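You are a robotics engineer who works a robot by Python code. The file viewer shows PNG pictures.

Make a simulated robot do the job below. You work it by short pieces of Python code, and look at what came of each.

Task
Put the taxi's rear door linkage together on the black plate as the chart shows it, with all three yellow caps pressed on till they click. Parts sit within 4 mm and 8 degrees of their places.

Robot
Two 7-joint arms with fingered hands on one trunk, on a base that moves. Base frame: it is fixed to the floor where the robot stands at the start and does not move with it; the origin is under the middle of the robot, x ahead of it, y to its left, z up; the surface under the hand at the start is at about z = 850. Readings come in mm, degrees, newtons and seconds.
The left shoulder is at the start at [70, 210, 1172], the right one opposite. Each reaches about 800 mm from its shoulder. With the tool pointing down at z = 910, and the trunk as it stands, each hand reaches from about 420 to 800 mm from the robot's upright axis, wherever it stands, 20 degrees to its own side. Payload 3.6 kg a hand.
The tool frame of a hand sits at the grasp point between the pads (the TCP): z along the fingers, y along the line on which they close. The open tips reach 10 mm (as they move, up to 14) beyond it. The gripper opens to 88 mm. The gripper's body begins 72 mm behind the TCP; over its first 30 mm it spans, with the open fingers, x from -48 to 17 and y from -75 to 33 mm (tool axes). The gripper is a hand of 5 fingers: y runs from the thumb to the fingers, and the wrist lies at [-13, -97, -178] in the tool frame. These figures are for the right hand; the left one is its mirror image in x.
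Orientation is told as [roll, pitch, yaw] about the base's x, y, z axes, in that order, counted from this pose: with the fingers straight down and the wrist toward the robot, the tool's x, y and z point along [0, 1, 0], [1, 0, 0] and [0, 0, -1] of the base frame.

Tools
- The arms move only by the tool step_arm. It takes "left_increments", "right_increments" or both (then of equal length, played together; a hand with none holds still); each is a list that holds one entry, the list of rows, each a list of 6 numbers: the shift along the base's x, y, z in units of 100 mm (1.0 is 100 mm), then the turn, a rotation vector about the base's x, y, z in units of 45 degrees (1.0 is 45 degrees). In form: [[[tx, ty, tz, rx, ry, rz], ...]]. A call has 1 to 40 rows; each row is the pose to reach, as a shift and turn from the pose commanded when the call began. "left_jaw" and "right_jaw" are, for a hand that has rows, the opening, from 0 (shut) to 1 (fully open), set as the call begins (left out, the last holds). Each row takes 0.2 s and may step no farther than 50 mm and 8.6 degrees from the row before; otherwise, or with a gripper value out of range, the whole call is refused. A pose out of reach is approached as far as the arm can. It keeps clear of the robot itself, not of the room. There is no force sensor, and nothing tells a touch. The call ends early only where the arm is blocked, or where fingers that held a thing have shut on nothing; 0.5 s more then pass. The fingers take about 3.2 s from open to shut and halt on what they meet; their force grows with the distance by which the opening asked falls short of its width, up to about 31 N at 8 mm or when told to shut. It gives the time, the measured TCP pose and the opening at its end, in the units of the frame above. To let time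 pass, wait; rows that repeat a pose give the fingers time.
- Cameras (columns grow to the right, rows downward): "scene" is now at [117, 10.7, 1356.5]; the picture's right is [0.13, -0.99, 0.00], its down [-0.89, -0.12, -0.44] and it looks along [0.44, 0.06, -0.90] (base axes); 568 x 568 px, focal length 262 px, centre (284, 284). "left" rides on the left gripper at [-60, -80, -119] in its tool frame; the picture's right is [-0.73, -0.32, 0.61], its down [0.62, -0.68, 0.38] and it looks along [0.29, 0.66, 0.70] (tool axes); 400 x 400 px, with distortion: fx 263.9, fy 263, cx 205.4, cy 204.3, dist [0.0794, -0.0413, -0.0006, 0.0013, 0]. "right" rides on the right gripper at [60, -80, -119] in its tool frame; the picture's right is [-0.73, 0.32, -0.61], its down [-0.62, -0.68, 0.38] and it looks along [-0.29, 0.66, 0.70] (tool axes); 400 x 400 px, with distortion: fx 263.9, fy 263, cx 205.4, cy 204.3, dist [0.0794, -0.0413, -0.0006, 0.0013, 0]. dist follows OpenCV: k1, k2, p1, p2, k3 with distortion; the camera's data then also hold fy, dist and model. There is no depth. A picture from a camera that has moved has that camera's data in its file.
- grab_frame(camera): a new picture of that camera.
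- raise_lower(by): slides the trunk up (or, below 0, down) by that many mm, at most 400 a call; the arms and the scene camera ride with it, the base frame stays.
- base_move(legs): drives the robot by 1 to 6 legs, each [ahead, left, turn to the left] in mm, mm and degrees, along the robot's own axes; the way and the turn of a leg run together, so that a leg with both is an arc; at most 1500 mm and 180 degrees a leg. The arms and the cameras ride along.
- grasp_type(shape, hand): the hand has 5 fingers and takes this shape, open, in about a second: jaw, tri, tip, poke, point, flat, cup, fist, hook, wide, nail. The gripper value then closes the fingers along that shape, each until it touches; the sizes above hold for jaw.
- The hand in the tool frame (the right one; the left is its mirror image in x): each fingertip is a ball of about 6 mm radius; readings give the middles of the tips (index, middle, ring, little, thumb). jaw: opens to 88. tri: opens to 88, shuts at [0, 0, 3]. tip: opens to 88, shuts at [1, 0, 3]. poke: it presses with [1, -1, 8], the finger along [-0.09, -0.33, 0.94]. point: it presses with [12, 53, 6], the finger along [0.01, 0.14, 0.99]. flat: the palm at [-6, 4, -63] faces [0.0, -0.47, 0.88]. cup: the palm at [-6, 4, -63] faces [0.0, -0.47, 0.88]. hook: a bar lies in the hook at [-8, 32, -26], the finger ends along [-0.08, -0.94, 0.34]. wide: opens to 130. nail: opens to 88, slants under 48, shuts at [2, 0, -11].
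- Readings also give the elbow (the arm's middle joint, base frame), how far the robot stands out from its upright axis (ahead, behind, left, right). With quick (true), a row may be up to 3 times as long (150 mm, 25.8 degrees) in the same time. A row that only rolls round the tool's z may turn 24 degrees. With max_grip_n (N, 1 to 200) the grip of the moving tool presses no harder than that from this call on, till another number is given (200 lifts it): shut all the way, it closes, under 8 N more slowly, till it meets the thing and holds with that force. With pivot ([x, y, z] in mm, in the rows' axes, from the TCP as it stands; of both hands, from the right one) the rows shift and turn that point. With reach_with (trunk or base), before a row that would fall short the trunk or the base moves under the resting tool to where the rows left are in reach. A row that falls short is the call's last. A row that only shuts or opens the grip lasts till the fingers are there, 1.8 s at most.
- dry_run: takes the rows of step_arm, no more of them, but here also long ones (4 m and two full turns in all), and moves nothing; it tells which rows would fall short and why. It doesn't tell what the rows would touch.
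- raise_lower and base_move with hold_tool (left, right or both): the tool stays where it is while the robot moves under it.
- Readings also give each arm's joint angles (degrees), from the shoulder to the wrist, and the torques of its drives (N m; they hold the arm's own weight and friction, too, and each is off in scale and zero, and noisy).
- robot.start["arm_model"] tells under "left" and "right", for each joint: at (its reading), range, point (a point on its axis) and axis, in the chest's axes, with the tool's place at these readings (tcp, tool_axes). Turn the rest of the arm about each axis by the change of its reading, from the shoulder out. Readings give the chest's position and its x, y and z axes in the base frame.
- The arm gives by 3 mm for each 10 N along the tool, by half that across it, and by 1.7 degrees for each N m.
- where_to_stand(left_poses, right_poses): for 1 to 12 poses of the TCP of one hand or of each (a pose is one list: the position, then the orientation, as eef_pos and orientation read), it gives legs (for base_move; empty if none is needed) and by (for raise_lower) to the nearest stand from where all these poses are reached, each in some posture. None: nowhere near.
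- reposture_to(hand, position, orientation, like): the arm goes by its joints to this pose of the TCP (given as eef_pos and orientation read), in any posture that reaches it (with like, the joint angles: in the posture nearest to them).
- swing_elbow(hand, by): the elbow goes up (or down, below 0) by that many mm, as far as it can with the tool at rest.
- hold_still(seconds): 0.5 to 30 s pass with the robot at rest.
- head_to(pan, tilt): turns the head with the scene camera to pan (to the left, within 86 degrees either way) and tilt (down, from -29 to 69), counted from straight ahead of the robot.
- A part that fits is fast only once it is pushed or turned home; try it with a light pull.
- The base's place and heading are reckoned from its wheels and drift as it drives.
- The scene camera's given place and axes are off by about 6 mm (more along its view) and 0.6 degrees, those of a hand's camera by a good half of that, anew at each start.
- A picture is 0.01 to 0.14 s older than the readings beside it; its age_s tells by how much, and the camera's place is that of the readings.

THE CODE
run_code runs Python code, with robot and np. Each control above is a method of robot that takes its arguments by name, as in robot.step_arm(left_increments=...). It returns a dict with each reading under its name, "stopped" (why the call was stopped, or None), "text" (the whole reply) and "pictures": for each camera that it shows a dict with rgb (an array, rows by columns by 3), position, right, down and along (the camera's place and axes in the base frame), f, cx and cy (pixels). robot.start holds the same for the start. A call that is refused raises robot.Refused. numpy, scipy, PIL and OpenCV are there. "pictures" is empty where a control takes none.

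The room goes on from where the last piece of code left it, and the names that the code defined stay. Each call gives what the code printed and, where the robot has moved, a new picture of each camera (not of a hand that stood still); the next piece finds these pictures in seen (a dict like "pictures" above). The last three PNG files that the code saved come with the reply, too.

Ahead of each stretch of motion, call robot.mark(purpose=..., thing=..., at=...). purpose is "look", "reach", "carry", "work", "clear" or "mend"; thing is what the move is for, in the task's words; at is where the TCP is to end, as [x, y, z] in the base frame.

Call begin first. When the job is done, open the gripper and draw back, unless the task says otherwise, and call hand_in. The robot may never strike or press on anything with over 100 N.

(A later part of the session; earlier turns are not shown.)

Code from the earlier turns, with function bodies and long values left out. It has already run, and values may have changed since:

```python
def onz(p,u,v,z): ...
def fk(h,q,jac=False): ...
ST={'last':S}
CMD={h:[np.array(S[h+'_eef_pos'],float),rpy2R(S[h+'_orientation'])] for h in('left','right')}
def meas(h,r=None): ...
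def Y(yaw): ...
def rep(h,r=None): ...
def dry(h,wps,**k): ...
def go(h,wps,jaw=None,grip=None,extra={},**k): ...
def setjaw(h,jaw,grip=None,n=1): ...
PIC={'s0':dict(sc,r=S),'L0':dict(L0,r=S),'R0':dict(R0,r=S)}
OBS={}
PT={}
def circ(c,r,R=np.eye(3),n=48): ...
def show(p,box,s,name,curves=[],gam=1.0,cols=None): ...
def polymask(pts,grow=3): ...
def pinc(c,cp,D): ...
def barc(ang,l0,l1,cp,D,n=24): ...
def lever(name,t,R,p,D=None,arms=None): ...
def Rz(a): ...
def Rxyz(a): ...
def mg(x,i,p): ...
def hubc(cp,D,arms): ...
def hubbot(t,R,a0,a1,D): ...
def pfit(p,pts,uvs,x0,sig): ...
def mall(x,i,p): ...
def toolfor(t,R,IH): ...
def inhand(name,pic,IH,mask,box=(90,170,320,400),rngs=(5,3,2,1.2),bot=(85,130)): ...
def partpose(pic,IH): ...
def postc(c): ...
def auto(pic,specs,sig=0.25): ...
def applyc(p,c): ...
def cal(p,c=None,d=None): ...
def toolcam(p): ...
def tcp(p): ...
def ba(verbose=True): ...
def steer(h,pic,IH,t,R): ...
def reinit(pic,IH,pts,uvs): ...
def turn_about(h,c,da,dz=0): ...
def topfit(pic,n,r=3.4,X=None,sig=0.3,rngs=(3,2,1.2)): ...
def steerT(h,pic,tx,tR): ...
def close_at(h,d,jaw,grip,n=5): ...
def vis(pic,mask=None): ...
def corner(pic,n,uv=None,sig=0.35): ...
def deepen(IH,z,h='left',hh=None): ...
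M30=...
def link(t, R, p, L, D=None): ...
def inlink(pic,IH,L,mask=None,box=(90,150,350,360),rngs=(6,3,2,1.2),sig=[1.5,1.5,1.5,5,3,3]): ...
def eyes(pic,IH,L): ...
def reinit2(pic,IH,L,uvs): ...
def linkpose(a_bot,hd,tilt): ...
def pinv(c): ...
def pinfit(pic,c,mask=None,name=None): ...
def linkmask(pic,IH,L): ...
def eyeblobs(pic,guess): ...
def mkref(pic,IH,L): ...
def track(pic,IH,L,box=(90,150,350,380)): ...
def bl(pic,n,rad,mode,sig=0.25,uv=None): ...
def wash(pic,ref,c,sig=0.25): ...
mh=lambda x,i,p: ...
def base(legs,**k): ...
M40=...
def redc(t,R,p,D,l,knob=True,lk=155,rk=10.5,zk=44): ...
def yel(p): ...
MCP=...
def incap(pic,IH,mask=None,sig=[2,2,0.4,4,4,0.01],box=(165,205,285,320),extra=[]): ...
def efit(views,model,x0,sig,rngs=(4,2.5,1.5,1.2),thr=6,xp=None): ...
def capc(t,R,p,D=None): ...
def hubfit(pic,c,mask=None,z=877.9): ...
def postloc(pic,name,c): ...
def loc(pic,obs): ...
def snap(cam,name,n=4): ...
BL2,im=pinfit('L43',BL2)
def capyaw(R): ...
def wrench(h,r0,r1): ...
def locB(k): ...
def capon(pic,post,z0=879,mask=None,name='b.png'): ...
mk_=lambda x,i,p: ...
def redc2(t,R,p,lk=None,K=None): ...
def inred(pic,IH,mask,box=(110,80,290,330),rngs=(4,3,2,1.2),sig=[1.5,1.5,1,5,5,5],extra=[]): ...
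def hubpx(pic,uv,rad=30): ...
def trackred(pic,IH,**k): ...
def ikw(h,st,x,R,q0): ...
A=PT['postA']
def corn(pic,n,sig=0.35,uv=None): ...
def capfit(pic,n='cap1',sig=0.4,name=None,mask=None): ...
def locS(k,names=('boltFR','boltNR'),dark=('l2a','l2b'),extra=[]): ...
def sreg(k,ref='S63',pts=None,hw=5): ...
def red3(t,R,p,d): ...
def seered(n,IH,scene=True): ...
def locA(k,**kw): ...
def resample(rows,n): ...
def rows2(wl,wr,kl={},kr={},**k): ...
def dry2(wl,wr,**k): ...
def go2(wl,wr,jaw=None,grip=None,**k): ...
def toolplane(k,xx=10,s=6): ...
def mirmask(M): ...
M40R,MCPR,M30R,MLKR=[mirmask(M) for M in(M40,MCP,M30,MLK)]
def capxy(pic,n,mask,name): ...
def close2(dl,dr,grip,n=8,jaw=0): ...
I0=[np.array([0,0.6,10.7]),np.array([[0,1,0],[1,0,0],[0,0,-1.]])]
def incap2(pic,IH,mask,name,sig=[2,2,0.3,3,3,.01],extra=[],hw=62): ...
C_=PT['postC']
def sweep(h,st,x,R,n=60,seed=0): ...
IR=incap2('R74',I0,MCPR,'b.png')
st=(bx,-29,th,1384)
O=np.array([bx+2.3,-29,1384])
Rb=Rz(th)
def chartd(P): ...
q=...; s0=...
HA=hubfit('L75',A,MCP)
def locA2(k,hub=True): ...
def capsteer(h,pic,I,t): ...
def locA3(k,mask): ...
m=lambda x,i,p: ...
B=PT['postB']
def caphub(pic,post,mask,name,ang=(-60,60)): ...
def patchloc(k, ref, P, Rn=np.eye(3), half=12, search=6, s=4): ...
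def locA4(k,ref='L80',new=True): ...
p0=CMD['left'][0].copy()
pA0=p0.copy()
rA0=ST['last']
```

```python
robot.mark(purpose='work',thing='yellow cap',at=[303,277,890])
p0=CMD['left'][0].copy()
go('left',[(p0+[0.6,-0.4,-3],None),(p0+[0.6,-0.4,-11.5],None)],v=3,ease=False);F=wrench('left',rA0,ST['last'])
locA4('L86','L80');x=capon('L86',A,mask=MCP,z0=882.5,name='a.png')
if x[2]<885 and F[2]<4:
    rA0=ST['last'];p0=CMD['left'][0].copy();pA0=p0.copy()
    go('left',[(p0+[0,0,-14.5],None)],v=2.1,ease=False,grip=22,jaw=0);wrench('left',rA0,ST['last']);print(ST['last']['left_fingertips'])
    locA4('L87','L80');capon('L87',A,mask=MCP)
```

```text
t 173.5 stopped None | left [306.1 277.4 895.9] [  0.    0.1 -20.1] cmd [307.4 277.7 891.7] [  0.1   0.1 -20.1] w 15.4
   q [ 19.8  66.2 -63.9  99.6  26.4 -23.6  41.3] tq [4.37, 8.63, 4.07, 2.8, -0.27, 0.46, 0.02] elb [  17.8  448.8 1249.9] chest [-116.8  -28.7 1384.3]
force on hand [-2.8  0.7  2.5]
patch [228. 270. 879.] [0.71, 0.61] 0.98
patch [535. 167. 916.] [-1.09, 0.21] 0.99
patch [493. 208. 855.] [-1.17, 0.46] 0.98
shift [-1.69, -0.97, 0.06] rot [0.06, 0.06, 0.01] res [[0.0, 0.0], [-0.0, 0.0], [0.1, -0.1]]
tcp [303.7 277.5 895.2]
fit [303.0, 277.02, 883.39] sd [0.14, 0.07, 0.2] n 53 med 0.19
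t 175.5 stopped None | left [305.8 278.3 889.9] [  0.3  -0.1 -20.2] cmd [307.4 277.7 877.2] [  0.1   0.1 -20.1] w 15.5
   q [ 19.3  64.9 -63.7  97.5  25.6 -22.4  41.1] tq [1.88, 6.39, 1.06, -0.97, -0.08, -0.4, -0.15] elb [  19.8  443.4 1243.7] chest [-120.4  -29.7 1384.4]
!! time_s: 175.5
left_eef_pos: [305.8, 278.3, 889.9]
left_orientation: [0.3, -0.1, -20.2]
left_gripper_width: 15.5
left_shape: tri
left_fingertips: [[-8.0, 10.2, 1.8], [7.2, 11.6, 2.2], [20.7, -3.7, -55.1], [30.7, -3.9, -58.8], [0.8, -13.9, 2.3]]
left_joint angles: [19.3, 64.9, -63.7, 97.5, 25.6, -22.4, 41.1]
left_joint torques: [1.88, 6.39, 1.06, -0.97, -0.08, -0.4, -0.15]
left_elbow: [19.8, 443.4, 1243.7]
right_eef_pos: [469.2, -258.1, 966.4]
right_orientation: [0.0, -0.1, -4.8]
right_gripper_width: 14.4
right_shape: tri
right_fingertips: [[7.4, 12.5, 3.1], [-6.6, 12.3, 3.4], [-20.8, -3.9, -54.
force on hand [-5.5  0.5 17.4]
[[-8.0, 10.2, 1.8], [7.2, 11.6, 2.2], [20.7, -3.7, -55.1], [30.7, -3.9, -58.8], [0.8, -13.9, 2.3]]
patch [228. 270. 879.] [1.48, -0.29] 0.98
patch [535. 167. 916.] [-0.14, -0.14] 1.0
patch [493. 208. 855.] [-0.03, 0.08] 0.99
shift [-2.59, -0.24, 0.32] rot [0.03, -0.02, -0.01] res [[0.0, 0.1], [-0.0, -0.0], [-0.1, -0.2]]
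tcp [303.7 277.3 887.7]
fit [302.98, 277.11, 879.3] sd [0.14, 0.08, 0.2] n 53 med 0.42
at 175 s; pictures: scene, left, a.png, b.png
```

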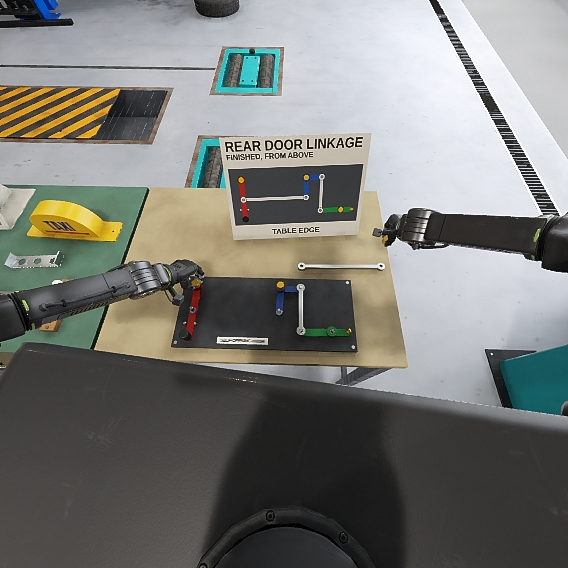

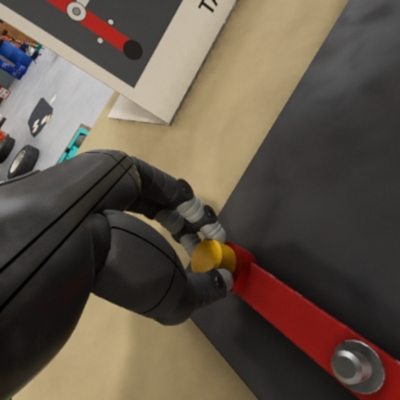

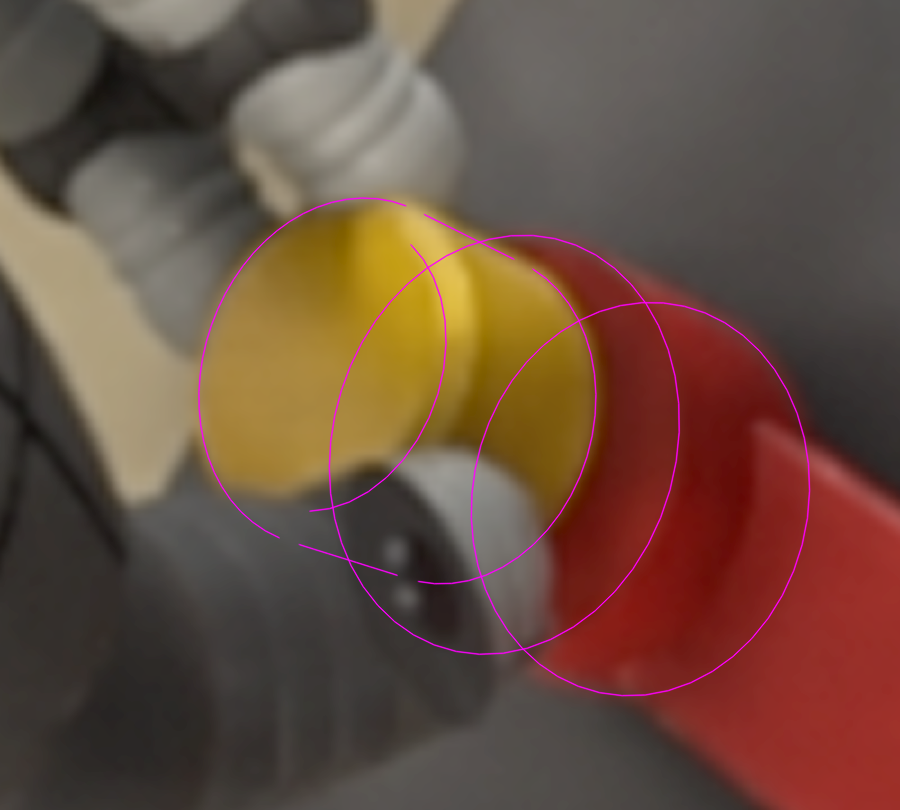

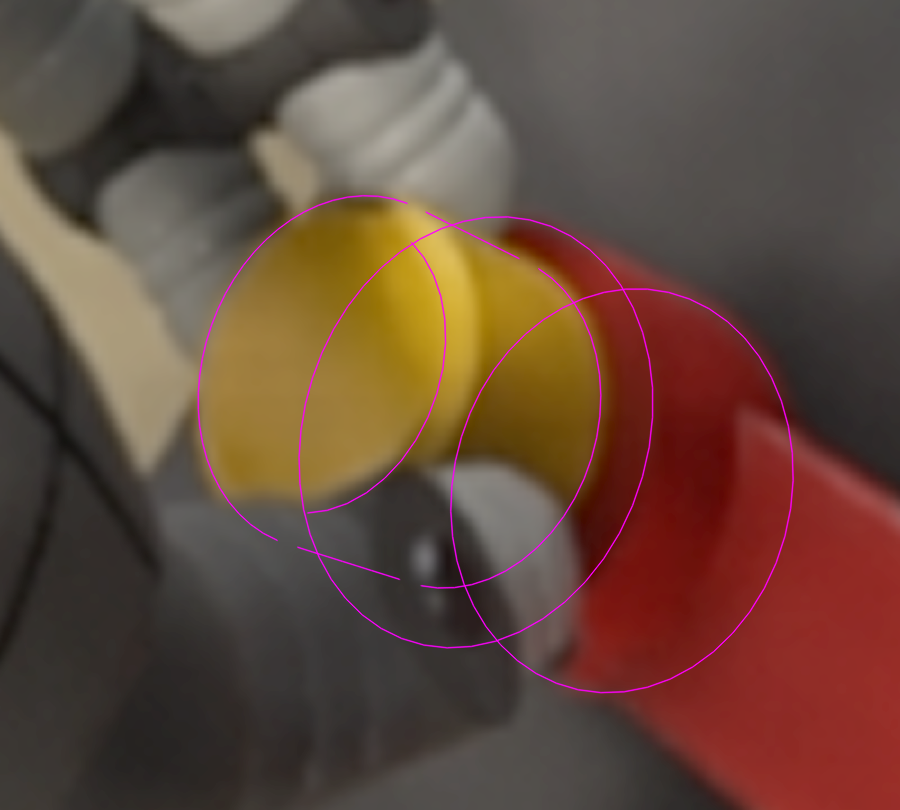

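```python
p0=CMD['left'][0].copy()
go('left',[(p0+[0,0,13.5],None)],v=3.4,ease=False);wrench('left',rA0,ST['last']);print(ST['last']['left_fingertips'])
locA4('L88','L80');capon('L88',A,mask=MCP)
```

```text
t 176.8 stopped None | left [304.3 278.  892.7] [  0.1   0.2 -20.2] cmd [307.4 277.7 890.7] [  0.1   0.1 -20.1] w 13.0
   q [ 19.1  65.9 -63.5  99.2  25.8 -23.3  41.4] tq [7.47, 9.58, 6.43, 3.93, -0.44, 0.93, 0.1] elb [  15.6  450.2 1245. ] chest [-115.9  -28.7 1384.4]
force on hand [-0.1 -0.6 -7.8]
[[-8.7, 11.4, 2.5], [7.6, 12.2, 3.4], [20.7, -3.7, -55.1], [30.7, -3.9, -58.8], [-0.7, -14.0, 1.9]]
patch [228. 270. 879.] [1.42, 0.25] 0.98
patch [535. 167. 916.] [-0.86, 0.1] 1.0
patch [493. 208. 855.] [-0.71, 0.37] 0.98
shift [-2.47, -0.69, 0.23] rot [0.05, 0.02, -0.0] res [[0.0, 0.0], [-0.0, -0.0], [-0.0, -0.1]]
tcp [302.6 277.7 891.7]
fit [302.94, 277.16, 878.94] sd [0.14, 0.08, 0.2] n 51 med 0.40
at 177 s; pictures: scene, left, b.png
```

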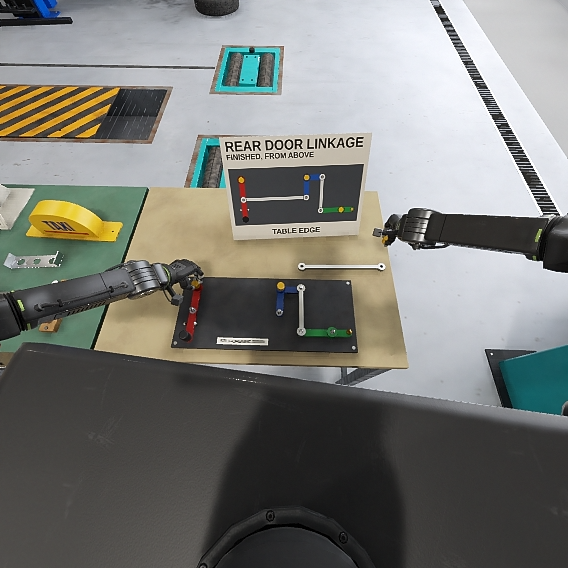

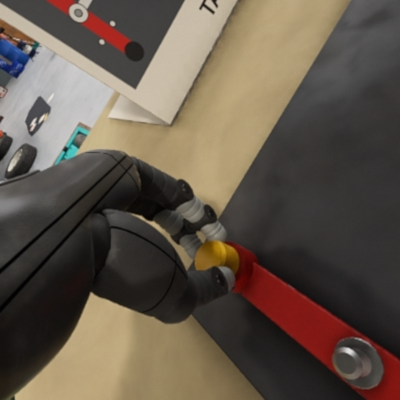

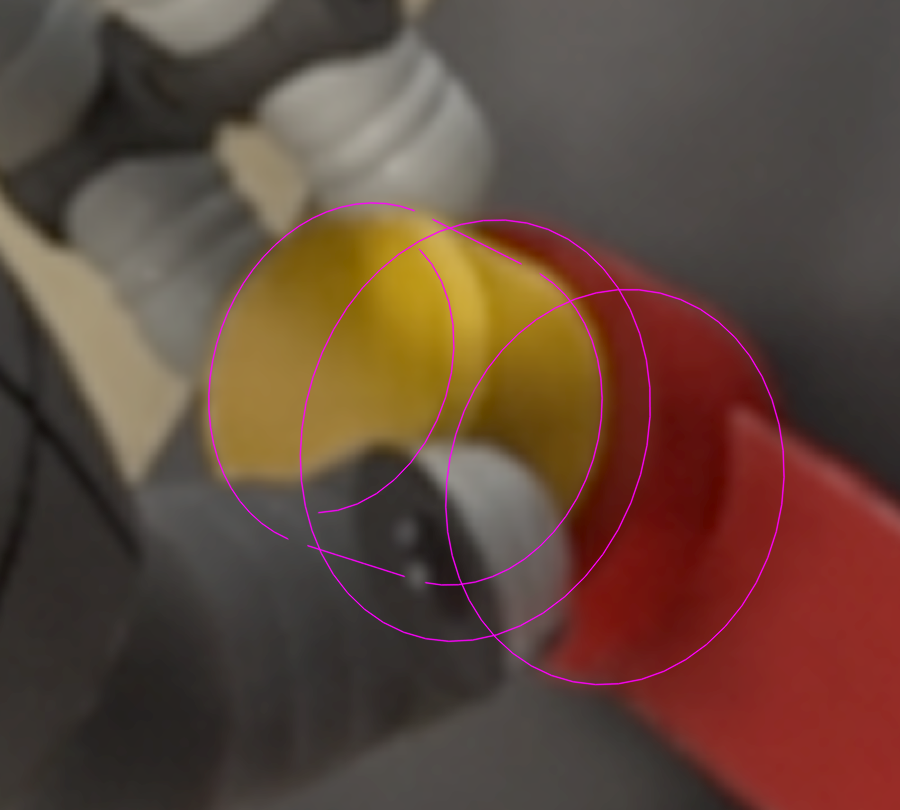

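```python
robot.mark(purpose='clear',thing='yellow cap',at=[320,250,940])
setjaw('left',40)
p0=CMD['left'][0].copy()
go('left',[(p0+[0,0,25],None),(p0+[12,-25,48],None)],v=16,blend=0.6)
snap('left','L89');capon('L89',A,mask=M40)
q=np.array(ST['last']['right_joint angles']);print(q,ST['last']["right joints allow a turn about the tool's z of"]);s0=meas('right')[0]
for x1,yw,like in [((212,-135,955),55,[38,55,-86,124,28,-43,26]),((260,-140,950),70,[55,50,-105,116,45,-30,15]),((330,-170,960),60,[65,50,-110,100,55,-25,15])]:
    q1,e,mg_,P=ikw('right',st,x1,Y(yw),like);print(x1,q1,round(e,1),round(mg_));dv=[]
    for s in np.linspace(0,1,11):
        x,R,P=fk('right',q*(1-s)+q1*s);w=Rb@x+O;u=np.array(x1)-s0;tt=np.clip((w-s0)@u/(u@u),0,1);dv.append((int(np.linalg.norm(w-s0-tt*u)),int(np.linalg.norm(w-s0-s*u)),int(w[2])))
    print('   ',dv)
for yw in(55,75): dry('right',[([212,-135,930],yw)])
```

```text
t 178.6 stopped None | left [306.6 278.3 894.9] [  0.1   0.1 -20.1] cmd [307.4 277.7 890.7] [  0.1   0.1 -20.1] w 39.4
   q [ 19.5  66.1 -63.5  99.6  26.3 -23.6  41.3] tq [4.32, 8.5, 3.78, 3.05, -0.17, 0.4, 0.01] elb [  23.4  447.8 1249. ] chest [-116.4  -29.2 1384.5]
   tips [[-7.8, 25.8, 2.8], [7.2, 26.0, 2.5], [21.4, -5.8, -46.8], [30.4, -6.6, -53.0], [-0.4, -26.9, 3.6]]
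t 180.3 stopped None | left [316.9 254.3 942.5] [  0.1   0.1 -20.1] cmd [319.4 252.7 938.7] [  0.1   0.1 -20.1] w 39.5
   q [ 23.4  68.1 -62.3 108.2  29.9 -32.3  41. ] tq [5.0, 8.75, 4.07, 3.25, -0.13, 0.45, -0.01] elb [  24.9  455.6 1263.1] chest [-116.4  -29.2 1384.5]
fit [302.82, 277.36, 878.48] sd [0.12, 0.1, 0.34] n 64 med 0.34
Traceback (most recent call last):
  File "code128", line 6, in <module>
    q=np.array(ST['last']['right_joint angles']);print(q,ST['last']["right joints allow a turn about the tool's z of"]);s0=meas('right')[0]
                                                         ~~~~~~~~~~^^^^^^^^^^^^^^^^^^^^^^^^^^^^^^^^^^^^^^^^^^^^^^^^^^^
KeyError: "right joints allow a turn about the tool's z of"
at 180 s; pictures: scene, left, b.png
```

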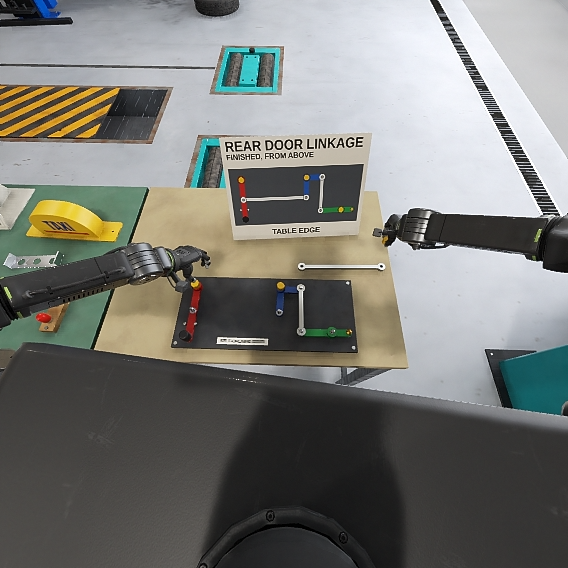

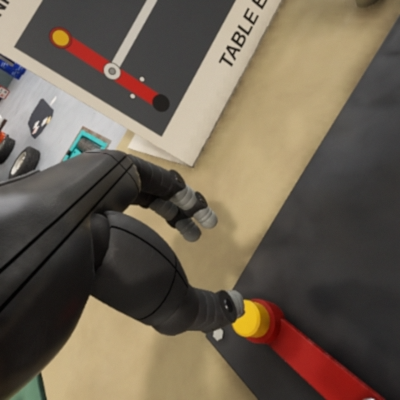

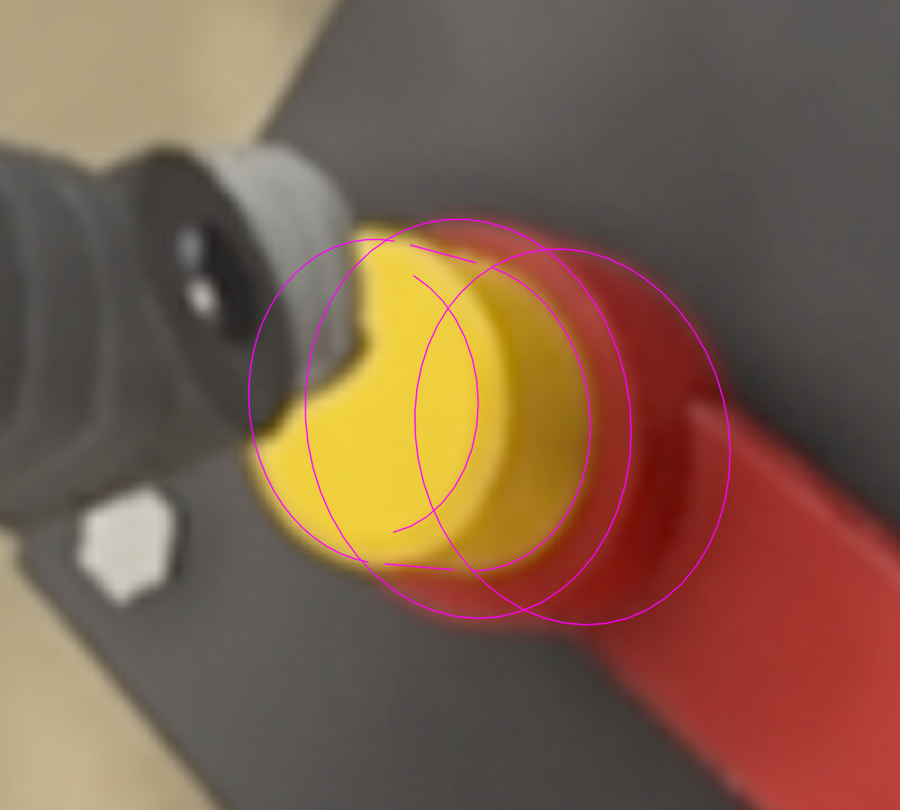

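```python
q=np.array(ST['last']['right_joint angles']);print(q);s0=meas('right')[0]
for x1,yw,like in [((212,-135,955),55,[38,55,-86,124,28,-43,26]),((260,-140,950),70,[55,50,-105,116,45,-30,15]),((330,-170,960),60,[65,50,-110,100,55,-25,15])]:
    q1,e,mg_,P=ikw('right',st,x1,Y(yw),like);print(x1,q1,round(e,1),round(mg_));dv=[]
    for s in np.linspace(0,1,11):
        x,R,P=fk('right',q*(1-s)+q1*s);w=Rb@x+O;u=np.array(x1)-s0;tt=np.clip((w-s0)@u/(u@u),0,1);dv.append((int(np.linalg.norm(w-s0-tt*u)),int(np.linalg.norm(w-s0-s*u)),int(w[2])))
    print('   ',dv)
for yw in(55,75,90): dry('right',[([212,-135,930],yw)])
dry('right',[([212,-135,930],75),([443,-275,870],20),([251,23,900],20)],v=48,w=8.5,ease=False)
```

```text
[  79.6   38.3 -120.4   83.4 -144.7   39.5  -91.2]
(212, -135, 955) [ 32.3  55.2 -80.4 124.2  27.  -42.3  23.4] 0.0 20
    [(4, 4, 967), (40, 65, 949), (78, 115, 962), (114, 145, 991), (140, 156, 1020), (149, 153, 1037), (137, 137, 1035), (107, 112, 1017), (69, 80, 991), (31, 43, 966), (0, 0, 954)]
(260, -140, 950) [ 50.7  52.  -93.1 111.4  57.5 -32.1  -6.7] 0.0 33
    [(4, 4, 967), (27, 52, 953), (61, 96, 966), (97, 124, 993), (127, 138, 1020), (138, 140, 1035), (128, 130, 1031), (99, 110, 1011), (61, 81, 982), (26, 44, 958), (0, 0, 950)]
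(330, -170, 960) [ 56.8  51.  -93.4 102.2  65.7 -30.1  -6.2] 0.0 42
    [(4, 4, 967), (24, 50, 957), (56, 92, 973), (94, 121, 1001), (124, 136, 1029), (137, 138, 1045), (126, 128, 1042), (96, 108, 1023), (57, 80, 995), (22, 43, 969), (0, 0, 960)]
11 rows: every row is in reach
right fingertips at the last pose, as now bent (base frame): [[213.0, -122.0, 929.0], [225.0, -131.0, 929.0], [226.0, -152.0, 987.0], [234.0, -158.0, 991.0], [203.0, -148.0, 929.0]]
14 rows: every row is in reach
right fingertips at the last pose, as now bent (base frame): [[208.0, -122.0, 929.0], [222.0, -127.0, 929.0], [231.0, -146.0, 987.0], [240.0, -149.0, 991.0], [208.0, -150.0, 929.0]]
16 rows: every row is in reach
right fingertips at the last pose, as now bent (base frame): [[204.0, -123.0, 929.0], [219.0, -124.0, 929.0], [232.0, -140.0, 987.0], [242.0, -141.0, 991.0], [211.0, -150.0, 929.0]]
24 rows: right hand would fall short: row 20, 21, 22, 23, 24 (row 20: joint 5 at its end (1 is at the shoulder); short by 12.0 mm and 0.0 degrees; another posture of the arm reaches the last pose; with reach_with the robot looks for a place from which the rows are in reach)
right fingertips at the last pose, as now bent (base frame): [[260.0, 33.0, 899.0], [264.0, 18.0, 899.0], [254.0, 1.0, 957.0], [256.0, -9.0, 961.0], [237.0, 17.0, 899.0]]
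at 180 s; pictures: scene
```

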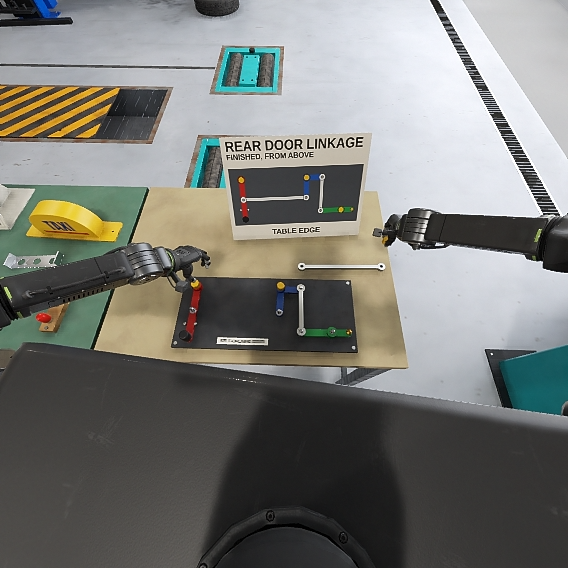

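```python
robot.mark(purpose='carry',thing='yellow cap',at=[210,-128,890])
done=False
for x1,yw,like in [((225,-135,965),65,[45,53,-92,120,45,-38,5]),((260,-140,965),70,[55,50,-100,114,52,-32,3]),((330,-170,970),60,[65,50,-105,102,58,-28,8]),((330,-190,1000),30,[65,50,-105,110,30,-45,55]),((380,-200,1000),60,[75,48,-112,95,75,-28,0])]:
    try:
        r=robot.reposture_to(hand='right',position=[float(a) for a in x1],orientation=[0.,0.,float(yw)],like=[float(a) for a in like]);ST['last']=r
        CMD['right']=[np.array(x1,float),Y(yw)];rep('right');rep('left');print(r['right_fingertips']);done=True;break
    except robot.Refused as e: print(x1,yw,'refused',e)
```

```text
(225, -135, 965) 65 refused it found no way there; nothing moved
(260, -140, 965) 70 refused it found no way there; nothing moved
(330, -170, 970) 60 refused it found no way there; nothing moved
(330, -190, 1000) 30 refused it found no way there; nothing moved
(380, -200, 1000) 60 refused it found no way there; nothing moved
at 180 s; pictures: scene
```

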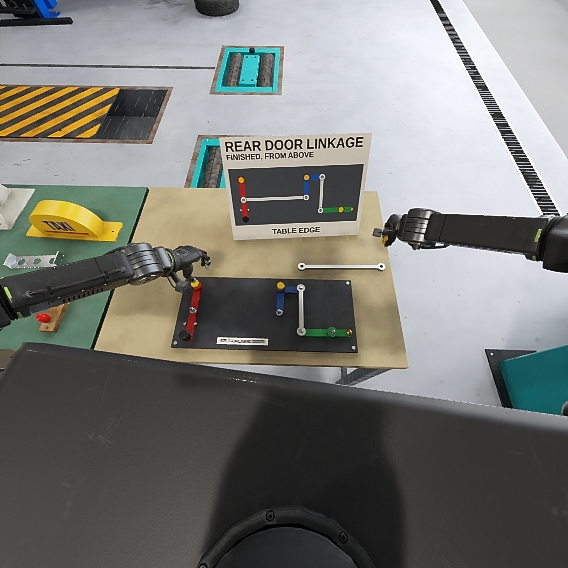

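```python
snap('right','R89')
t=steerT('right','R89',[C_[0]+2,C_[1]-7,929],75)
go('right',[t],v=35)
snap('right','R90');snap('scene','S90');vis('R90',MCPR);print(ST['last']['right_fingertips'])
p=cal(PIC['R90']);h=hubfit('R90',C_,MCPR)
im=topfit('R90','postC');u,v,_=OBS.pop(('R90','postC'));print('post',onz(p,u,v,C_[2]))
show(p,(100,200,230,310),7,'b.png',[circ(np.r_[h,877.9],14),circ(onz(p,u,v,C_[2]),3.4),circ(np.r_[h,877.9],6.1)],0.7)
IR=incap2('R90',[IR[0],I0[1]],MCPR,'a.png')
```

```text
t 183.7 stopped None | right [ 211.9 -136.4  929.8] [ 0.  -0.2 74.8] cmd [ 213.4 -132.8  928. ] [ 0.1 -0.  74.8] w 13.0
   q [  71.7   47.2 -126.8  114.6 -148.8   17.5 -153.8] tq [9.77, 1.14, 4.0, 2.82, -0.07, -0.21, 0.07] elb [ 151.5 -452.2 1298. ] chest [-116.8  -29.4 1384. ]
bluehub (np.float64(316.0), np.float64(94.5)); boltFL (np.float64(260.5), np.float64(59.4)); bp1 (np.float64(323.2), np.float64(84.6)); bp2 (np.float64(338.9), np.float64(117.7)); cBL (np.float64(346.8), np.float64(145.6)); cap1 (np.float64(327.8), np.float64(137.4)); chk (np.float64(364.2), np.float64(157.6)); gpin0 (np.float64(267.1), np.float64(19.0)); knob (np.float64(311.5), np.float64(48.2)); l1a (np.float64(270.5), np.float64(52.2)); plFL (np.float64(262.7), np.float64(60.7)); plFR (np.float64(297.3), np.float64(377.5)); postA (np.float64(260.9), np.float64(49.5)); redhub (np.float64(337.4), np.float64(94.2)); redpin (np.float64(324.2), np.float64(74.9)); st2 (np.float64(199.9), np.float64(13.0)); boltFR (np.float64(291.4), np.float64(363.5)); postC (np.float64(164.6), np.float64(254.4)); plNR (np.float64(48.6), np.float64(353.7)); boltNR (np.float64(69.8), np.float64(348.1)); labFL (np.float64(171.0), np.float64(28.1)); labFR (np.float64(157.1), np.float64(99.6)); labNL (np.float64(158.6), np.float64(18.2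)); labNR (np.float64(141.2), np.float64(89.8)); pinBL (np.float64(225.2), np.float64(138.1)); pinG (np.float64(179.5), np.float64(162.0)); 
[[7.1, 12.9, 2.4], [-7.3, 11.9, 2.9], [-20.8, -3.9, -54.4], [-31.2, -4.7, -59.4], [0.4, -13.9, 3.2]]
fit [209.54, -126.4] sd [0.07, 0.08] n 55 med 0.07
fit [209.69, -126.98, -0.13, 0.08] sd [0.15, 0.15, 0.12, 0.09] n 29 med 0.16
post [ 209.7 -127.   887.6]
fit [0.52, 0.06, 10.48, 1.18, 2.25, -0.0] sd [0.16, 0.27, 0.28, 0.59, 0.88, 0.01] n 53 med 0.15
R90 tcp [ 210.7 -135.3  929.1] cap [ 210.2 -135.1  918.6] axis [1.8 1.8]
at 184 s; pictures: scene, right, b.png, a.png
```

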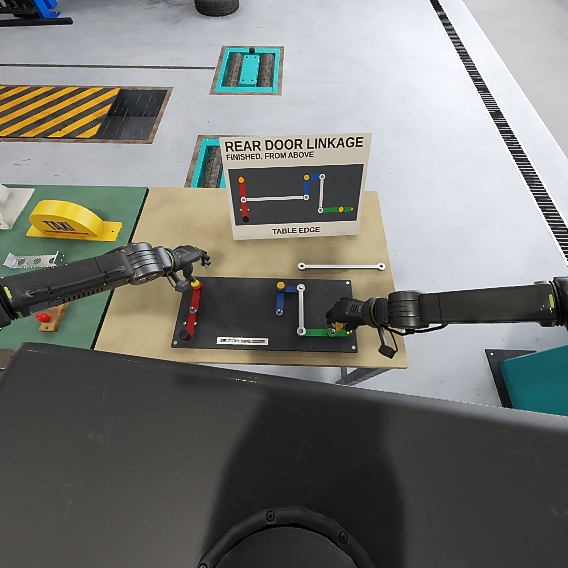

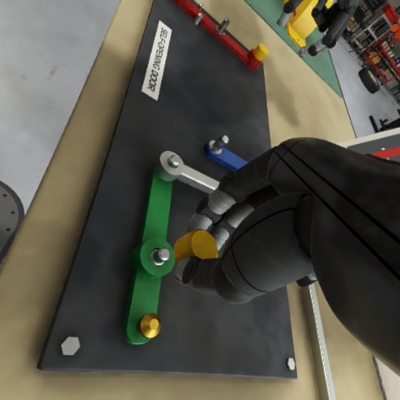

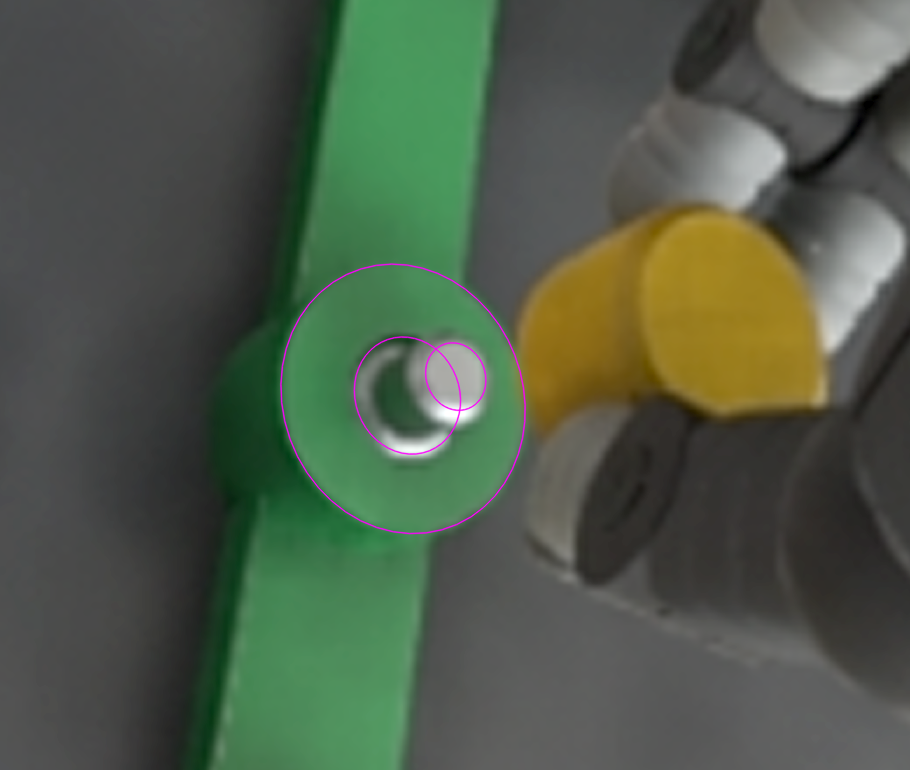

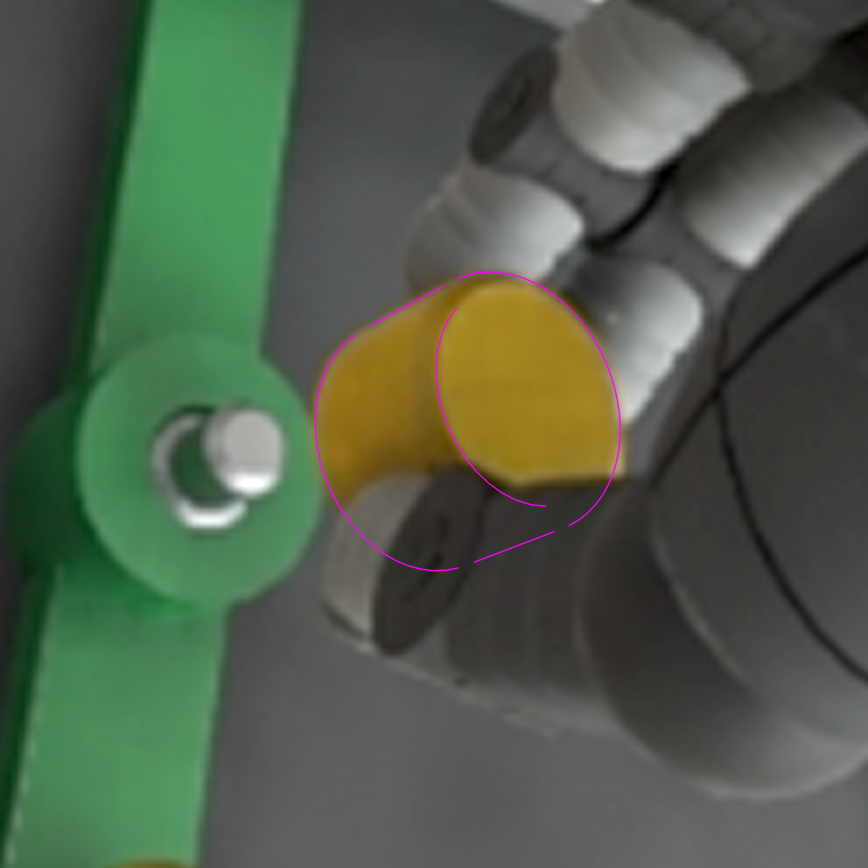

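```python
k='R90'
obs=[(C_,u,v,0.25)]+bl(k,'boltNR',14,'b',0.3)+bl(k,'boltFR',9,'b',0.3)+corn(k,'labFR')+corn(k,'labNR')+corn(k,'labFL')+corn(k,'labNL')
loc(k,obs);print(tcp(PIC[k])[0]);HC=hubfit(k,C_,MCPR);print(pinfit(k,BL2,MCPR,name='c.png')[0],BL2)
def locC(k,ref='R90',new=True):
    if new: snap('right',k)
    G=np.array([200.3,-43,882.]);obs=[(PT['boltNR'],*patchloc(k,ref,PT['boltNR'],half=9),0.25),(G,*patchloc(k,ref,G,half=12),0.4)]
    Lb=(PT['labFR']+PT['labNR'])/2+[0,8,0];obs+=[(Lb,*patchloc(k,ref,Lb,half=18,s=3),0.25)]
    loc(k,obs);print('tcp',tcp(PIC[k])[0])
IR=[np.array([0.4,0.2,10.5]),I0[1]]
t=capsteer('right','R90',IR,[C_[0],C_[1],891.8])
go('right',[(t[0]+[0,0,9],None),t],v=8,blend=0.6)
locC('R91');_=incap2('R91',IR,MCPR,'a.png',sig=[1,1,.2,1,1,.01],extra=postc(C_)[:3]+[circ(np.r_[HC,877.9],14)])
```

```text
labFR [156.6 100.2] [-0.5  0.6]
labNR [141.   90.4] [-0.2  0.6]
labFL [171.3  29.6] [0.3 1.5]
labNL [159.2  19.7] [0.5 1.5]
shift [-0.75, -2.29, 0.42] rot [0.27, -0.03, -0.03] res [[-0.1, 0.1], [-0.0, 0.4], [-0.1, -0.5], [0.8, -0.1], [0.6, -0.0], [-0.0, -0.1], [-0.2, -0.1]]
[ 210.7 -136.4  929.7]
fit [209.71, -127.13] sd [0.08, 0.08] n 55 med 0.09
fit [251.51, 24.69, 8.93] sd [0.16, 0.24, 0.12] n 46 med 0.13
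[251.5  24.7 887.1] [251.6  23.5 887.1]
t 185.2 stopped None | right [ 212.6 -125.2  904.3] [ 0.1 -0.1 74.8] cmd [ 212.9 -124.5  900.7] [ 0.1 -0.  74.8] w 13.0
   q [  66.    44.4 -123.9  109.7 -151.4   17.  -152.9] tq [9.18, 1.23, 4.26, 2.63, -0.23, -0.27, 0.03] elb [ 151.5 -440.4 1274.5] chest [-116.8  -29.3 1384. ]
patch [ 177. -189.  863.] [0.61, -0.08] 0.99
patch [200. -43. 882.] [0.73, -1.34] 0.93
patch [167.  52. 861.] [1.1, -2.51] 0.99
shift [-1.78, -0.93, 0.8] rot [0.21, -0.0, -0.01] res [[0.0, 0.1], [-0.1, -0.1], [0.0, -0.2]]
tcp [ 210.  -126.2  903.6]
fit [0.56, 0.12, 10.44, 1.16, 1.38, -0.0] sd [0.13, 0.2, 0.19, 0.53, 0.73, 0.01] n 53 med 0.18
R91 tcp [ 210.  -126.2  903.6] cap [ 209.5 -125.9  893.2] axis [1.6 0.8]
at 185 s; pictures: scene, right, c.png, a.png
```

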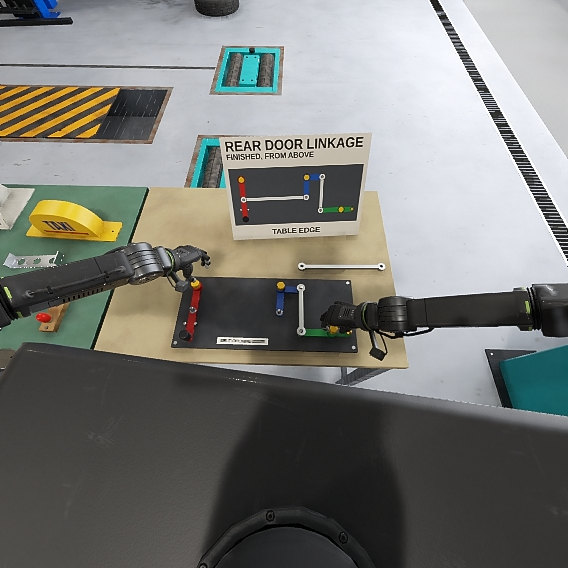

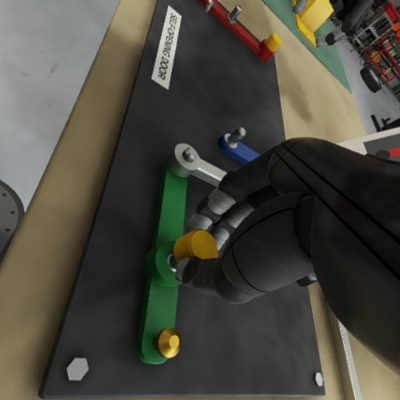

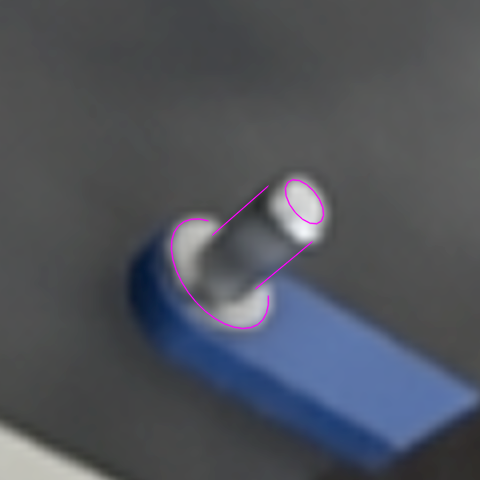

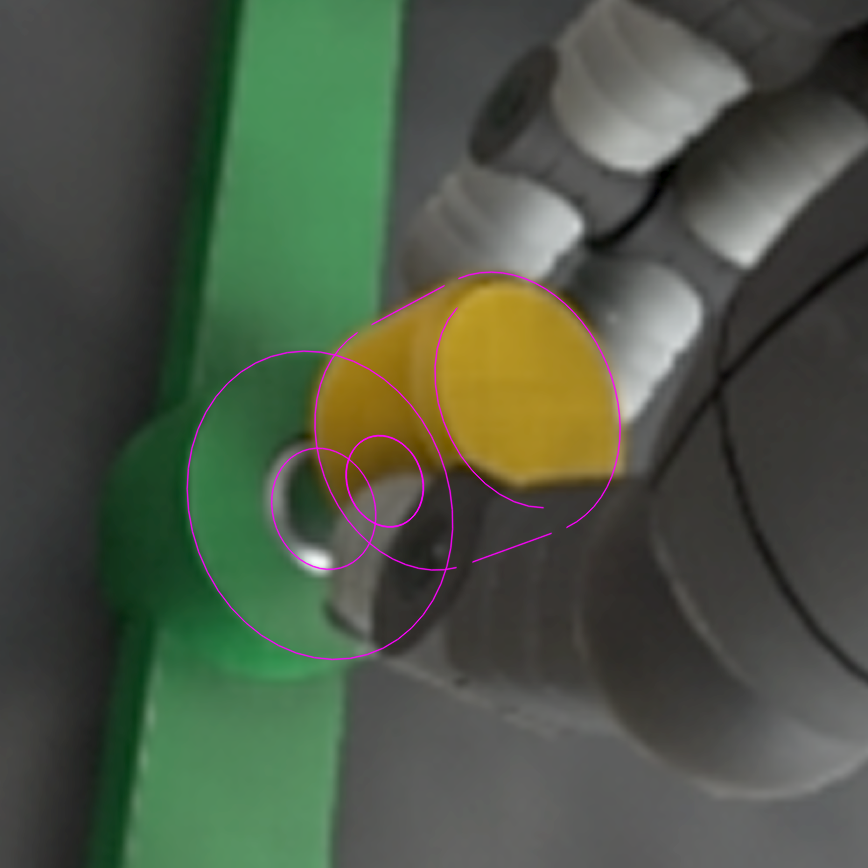

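```python
IR=[np.array([0.5,0.15,10.45]),I0[1]]
t=capsteer('right','R91',IR,[C_[0],C_[1],889.5])
go('right',[t],v=2.2,ease=False)
locC('R92');_=incap2('R92',IR,MCPR,'a.png',sig=[1,1,.2,1,1,.01],extra=postc(C_)[:3]+[circ(np.r_[HC,877.9],14)])
```

```text
t 186.0 stopped None | right [ 212.5 -128.2  900.1] [ 0.1 -0.2 74.8] cmd [ 213.3 -126.4  897. ] [ 0.1 -0.  74.8] w 13.0
   q [  65.6   44.4 -124.   108.9 -151.6   16.3 -153.1] tq [9.11, 1.85, 4.04, 2.57, -0.21, -0.32, 0.0] elb [ 152.8 -441.1 1274.6] chest [-116.8  -29.4 1384. ]
patch [ 177. -189.  863.] [0.83, -0.04] 0.99
patch [200. -43. 882.] [0.83, -1.6] 0.92
patch [167.  52. 861.] [1.34, -2.93] 0.99
shift [-2.01, -1.05, 0.93] rot [0.23, -0.0, 0.01] res [[0.0, 0.1], [-0.0, -0.1], [0.0, -0.2]]
tcp [ 210.4 -128.3  899.9]
fit [0.54, 0.13, 10.4, 1.13, 1.47, -0.0] sd [0.13, 0.2, 0.19, 0.52, 0.71, 0.01] n 54 med 0.18
R92 tcp [ 210.4 -128.3  899.9] cap [ 209.9 -128.   889.5] axis [1.5 0.9]
at 186 s; pictures: scene, right, a.png
```

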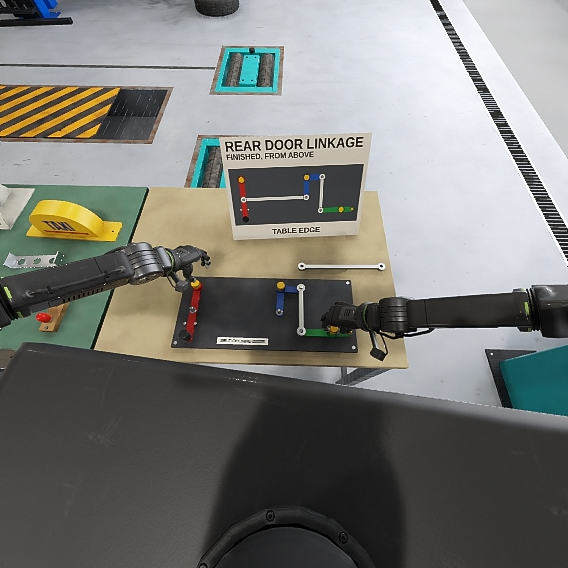

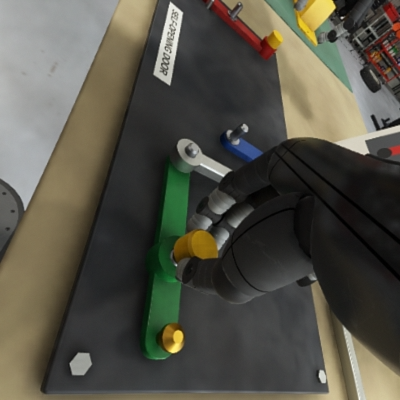

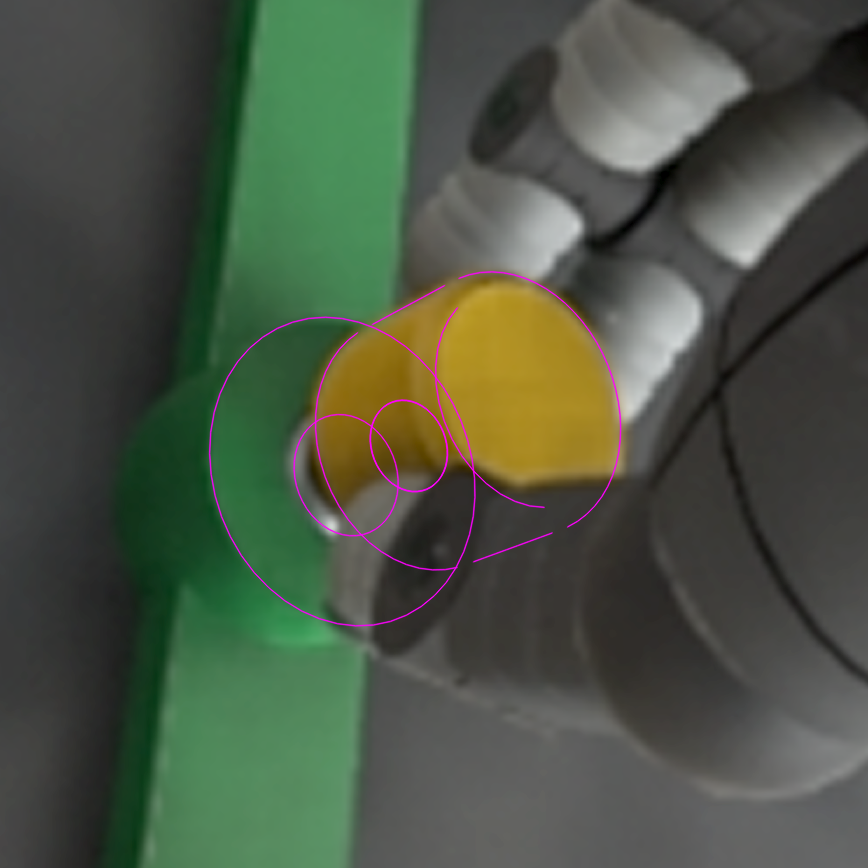

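```python
robot.mark(purpose='work',thing='yellow cap',at=[210,-128,888])
r0=ST['last'];p0=CMD['right'][0].copy()
go('right',[(p0+[-0.1,0.3,-6.5],None)],v=2.2,ease=False);F=wrench('right',r0,ST['last'])
locC('R93');x=capon('R93',C_,mask=MCPR,z0=883,name='a.png')
if x[2]<885 and F[2]<4:
    rC0=ST['last'];p0=CMD['right'][0].copy();pC0=p0.copy()
    go('right',[(p0+[0,0,-13.5],None)],v=2.0,ease=False,grip=24,jaw=0);wrench('right',rC0,ST['last']);print(ST['last']['right_fingertips'])
    locC('R94');capon('R94',C_,mask=MCPR)
```

```text
t 186.8 stopped None | right [ 211.  -127.3  892.1] [ 0.1 -0.2 74.8] cmd [ 213.2 -126.1  890.5] [ 0.1 -0.  74.8] w 13.1
   q [  64.3   43.9 -123.5  107.6 -152.1   15.8 -153.1] tq [9.08, 1.38, 4.05, 2.54, -0.24, -0.2, 0.04] elb [ 151.5 -440.5 1267.4] chest [-116.8  -29.2 1383.9]
force on hand [-0.3 -0.3  1. ]
patch [ 177. -189.  863.] [1.48, 0.84] 0.99
patch [200. -43. 882.] [1.91, 0.87] 0.93
patch [167.  52. 861.] [2.08, 0.4] 0.99
shift [-2.27, -1.47, 0.17] rot [0.1, -0.12, -0.03] res [[0.0, 0.0], [-0.2, 0.1], [0.0, -0.1]]
tcp [ 209.9 -128.1  893. ]
fit [209.64, -127.67, 882.81] sd [0.11, 0.12, 0.2] n 53 med 0.33
t 188.8 stopped None | right [ 214.5 -127.9  886. ] [ 0.  -0.7 74.8] cmd [ 213.2 -126.1  877. ] [ 0.1 -0.  74.8] w 11.6
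   q [  63.1   43.3 -122.9  105.6 -152.7   14.5 -153.2] tq [2.43, 1.92, -1.94, -0.33, -0.07, 1.45, -0.16] elb [ 149.1 -436.3 1259.3] chest [-118.7  -29.5 1384.5]
!! time_s: 188.8
left_eef_pos: [316.8, 254.0, 942.3]
left_orientation: [0.1, 0.1, -20.1]
left_gripper_width: 39.5
left_shape: tri
left_fingertips: [[-7.8, 25.8, 2.8], [7.2, 26.0, 2.5], [20.2, -5.8, -46.1], [30.1, -6.9, -51.9], [-0.4, -26.9, 3.6]]
left_joint angles: [23.7, 67.9, -62.5, 107.9, 30.3, -32.3, 40.6]
left_joint torques: [4.44, 8.9, 4.26, 3.07, -0.25, 0.38, 0.02]
left_elbow: [28.5, 452.9, 1261.1]
right_eef_pos: [214.5, -127.9, 886.0]
right_orientation: [0.0, -0.7, 74.8]
right_gripper_width: 11.6
right_shape: tri
right_fingertips: [[7.5, 9.6, 1.9], [-10.9, 5.1, 1.6], [-20.8, -3.9, -54.4],
force on hand [ 1.9 -1.1 21.1]
[[7.5, 9.6, 1.9], [-10.9, 5.1, 1.6], [-20.8, -3.9, -54.4], [-31.2, -4.7, -59.4], [-3.5, -13.0, 2.0]]
patch [ 177. -189.  863.] [1.67, -0.06] 0.99
patch [200. -43. 882.] [1.6, -1.45] 0.9
patch [167.  52. 861.] [2.01, -3.02] 0.99
shift [-2.67, -1.01, 0.77] rot [0.23, -0.03, 0.06] res [[-0.0, 0.0], [-0.1, -0.0], [0.1, -0.2]]
tcp [ 211.9 -127.2  886.1]
fit [209.55, -127.57, 878.88] sd [0.11, 0.11, 0.18] n 58 med 0.21
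at 189 s; pictures: scene, right, a.png, b.png
```

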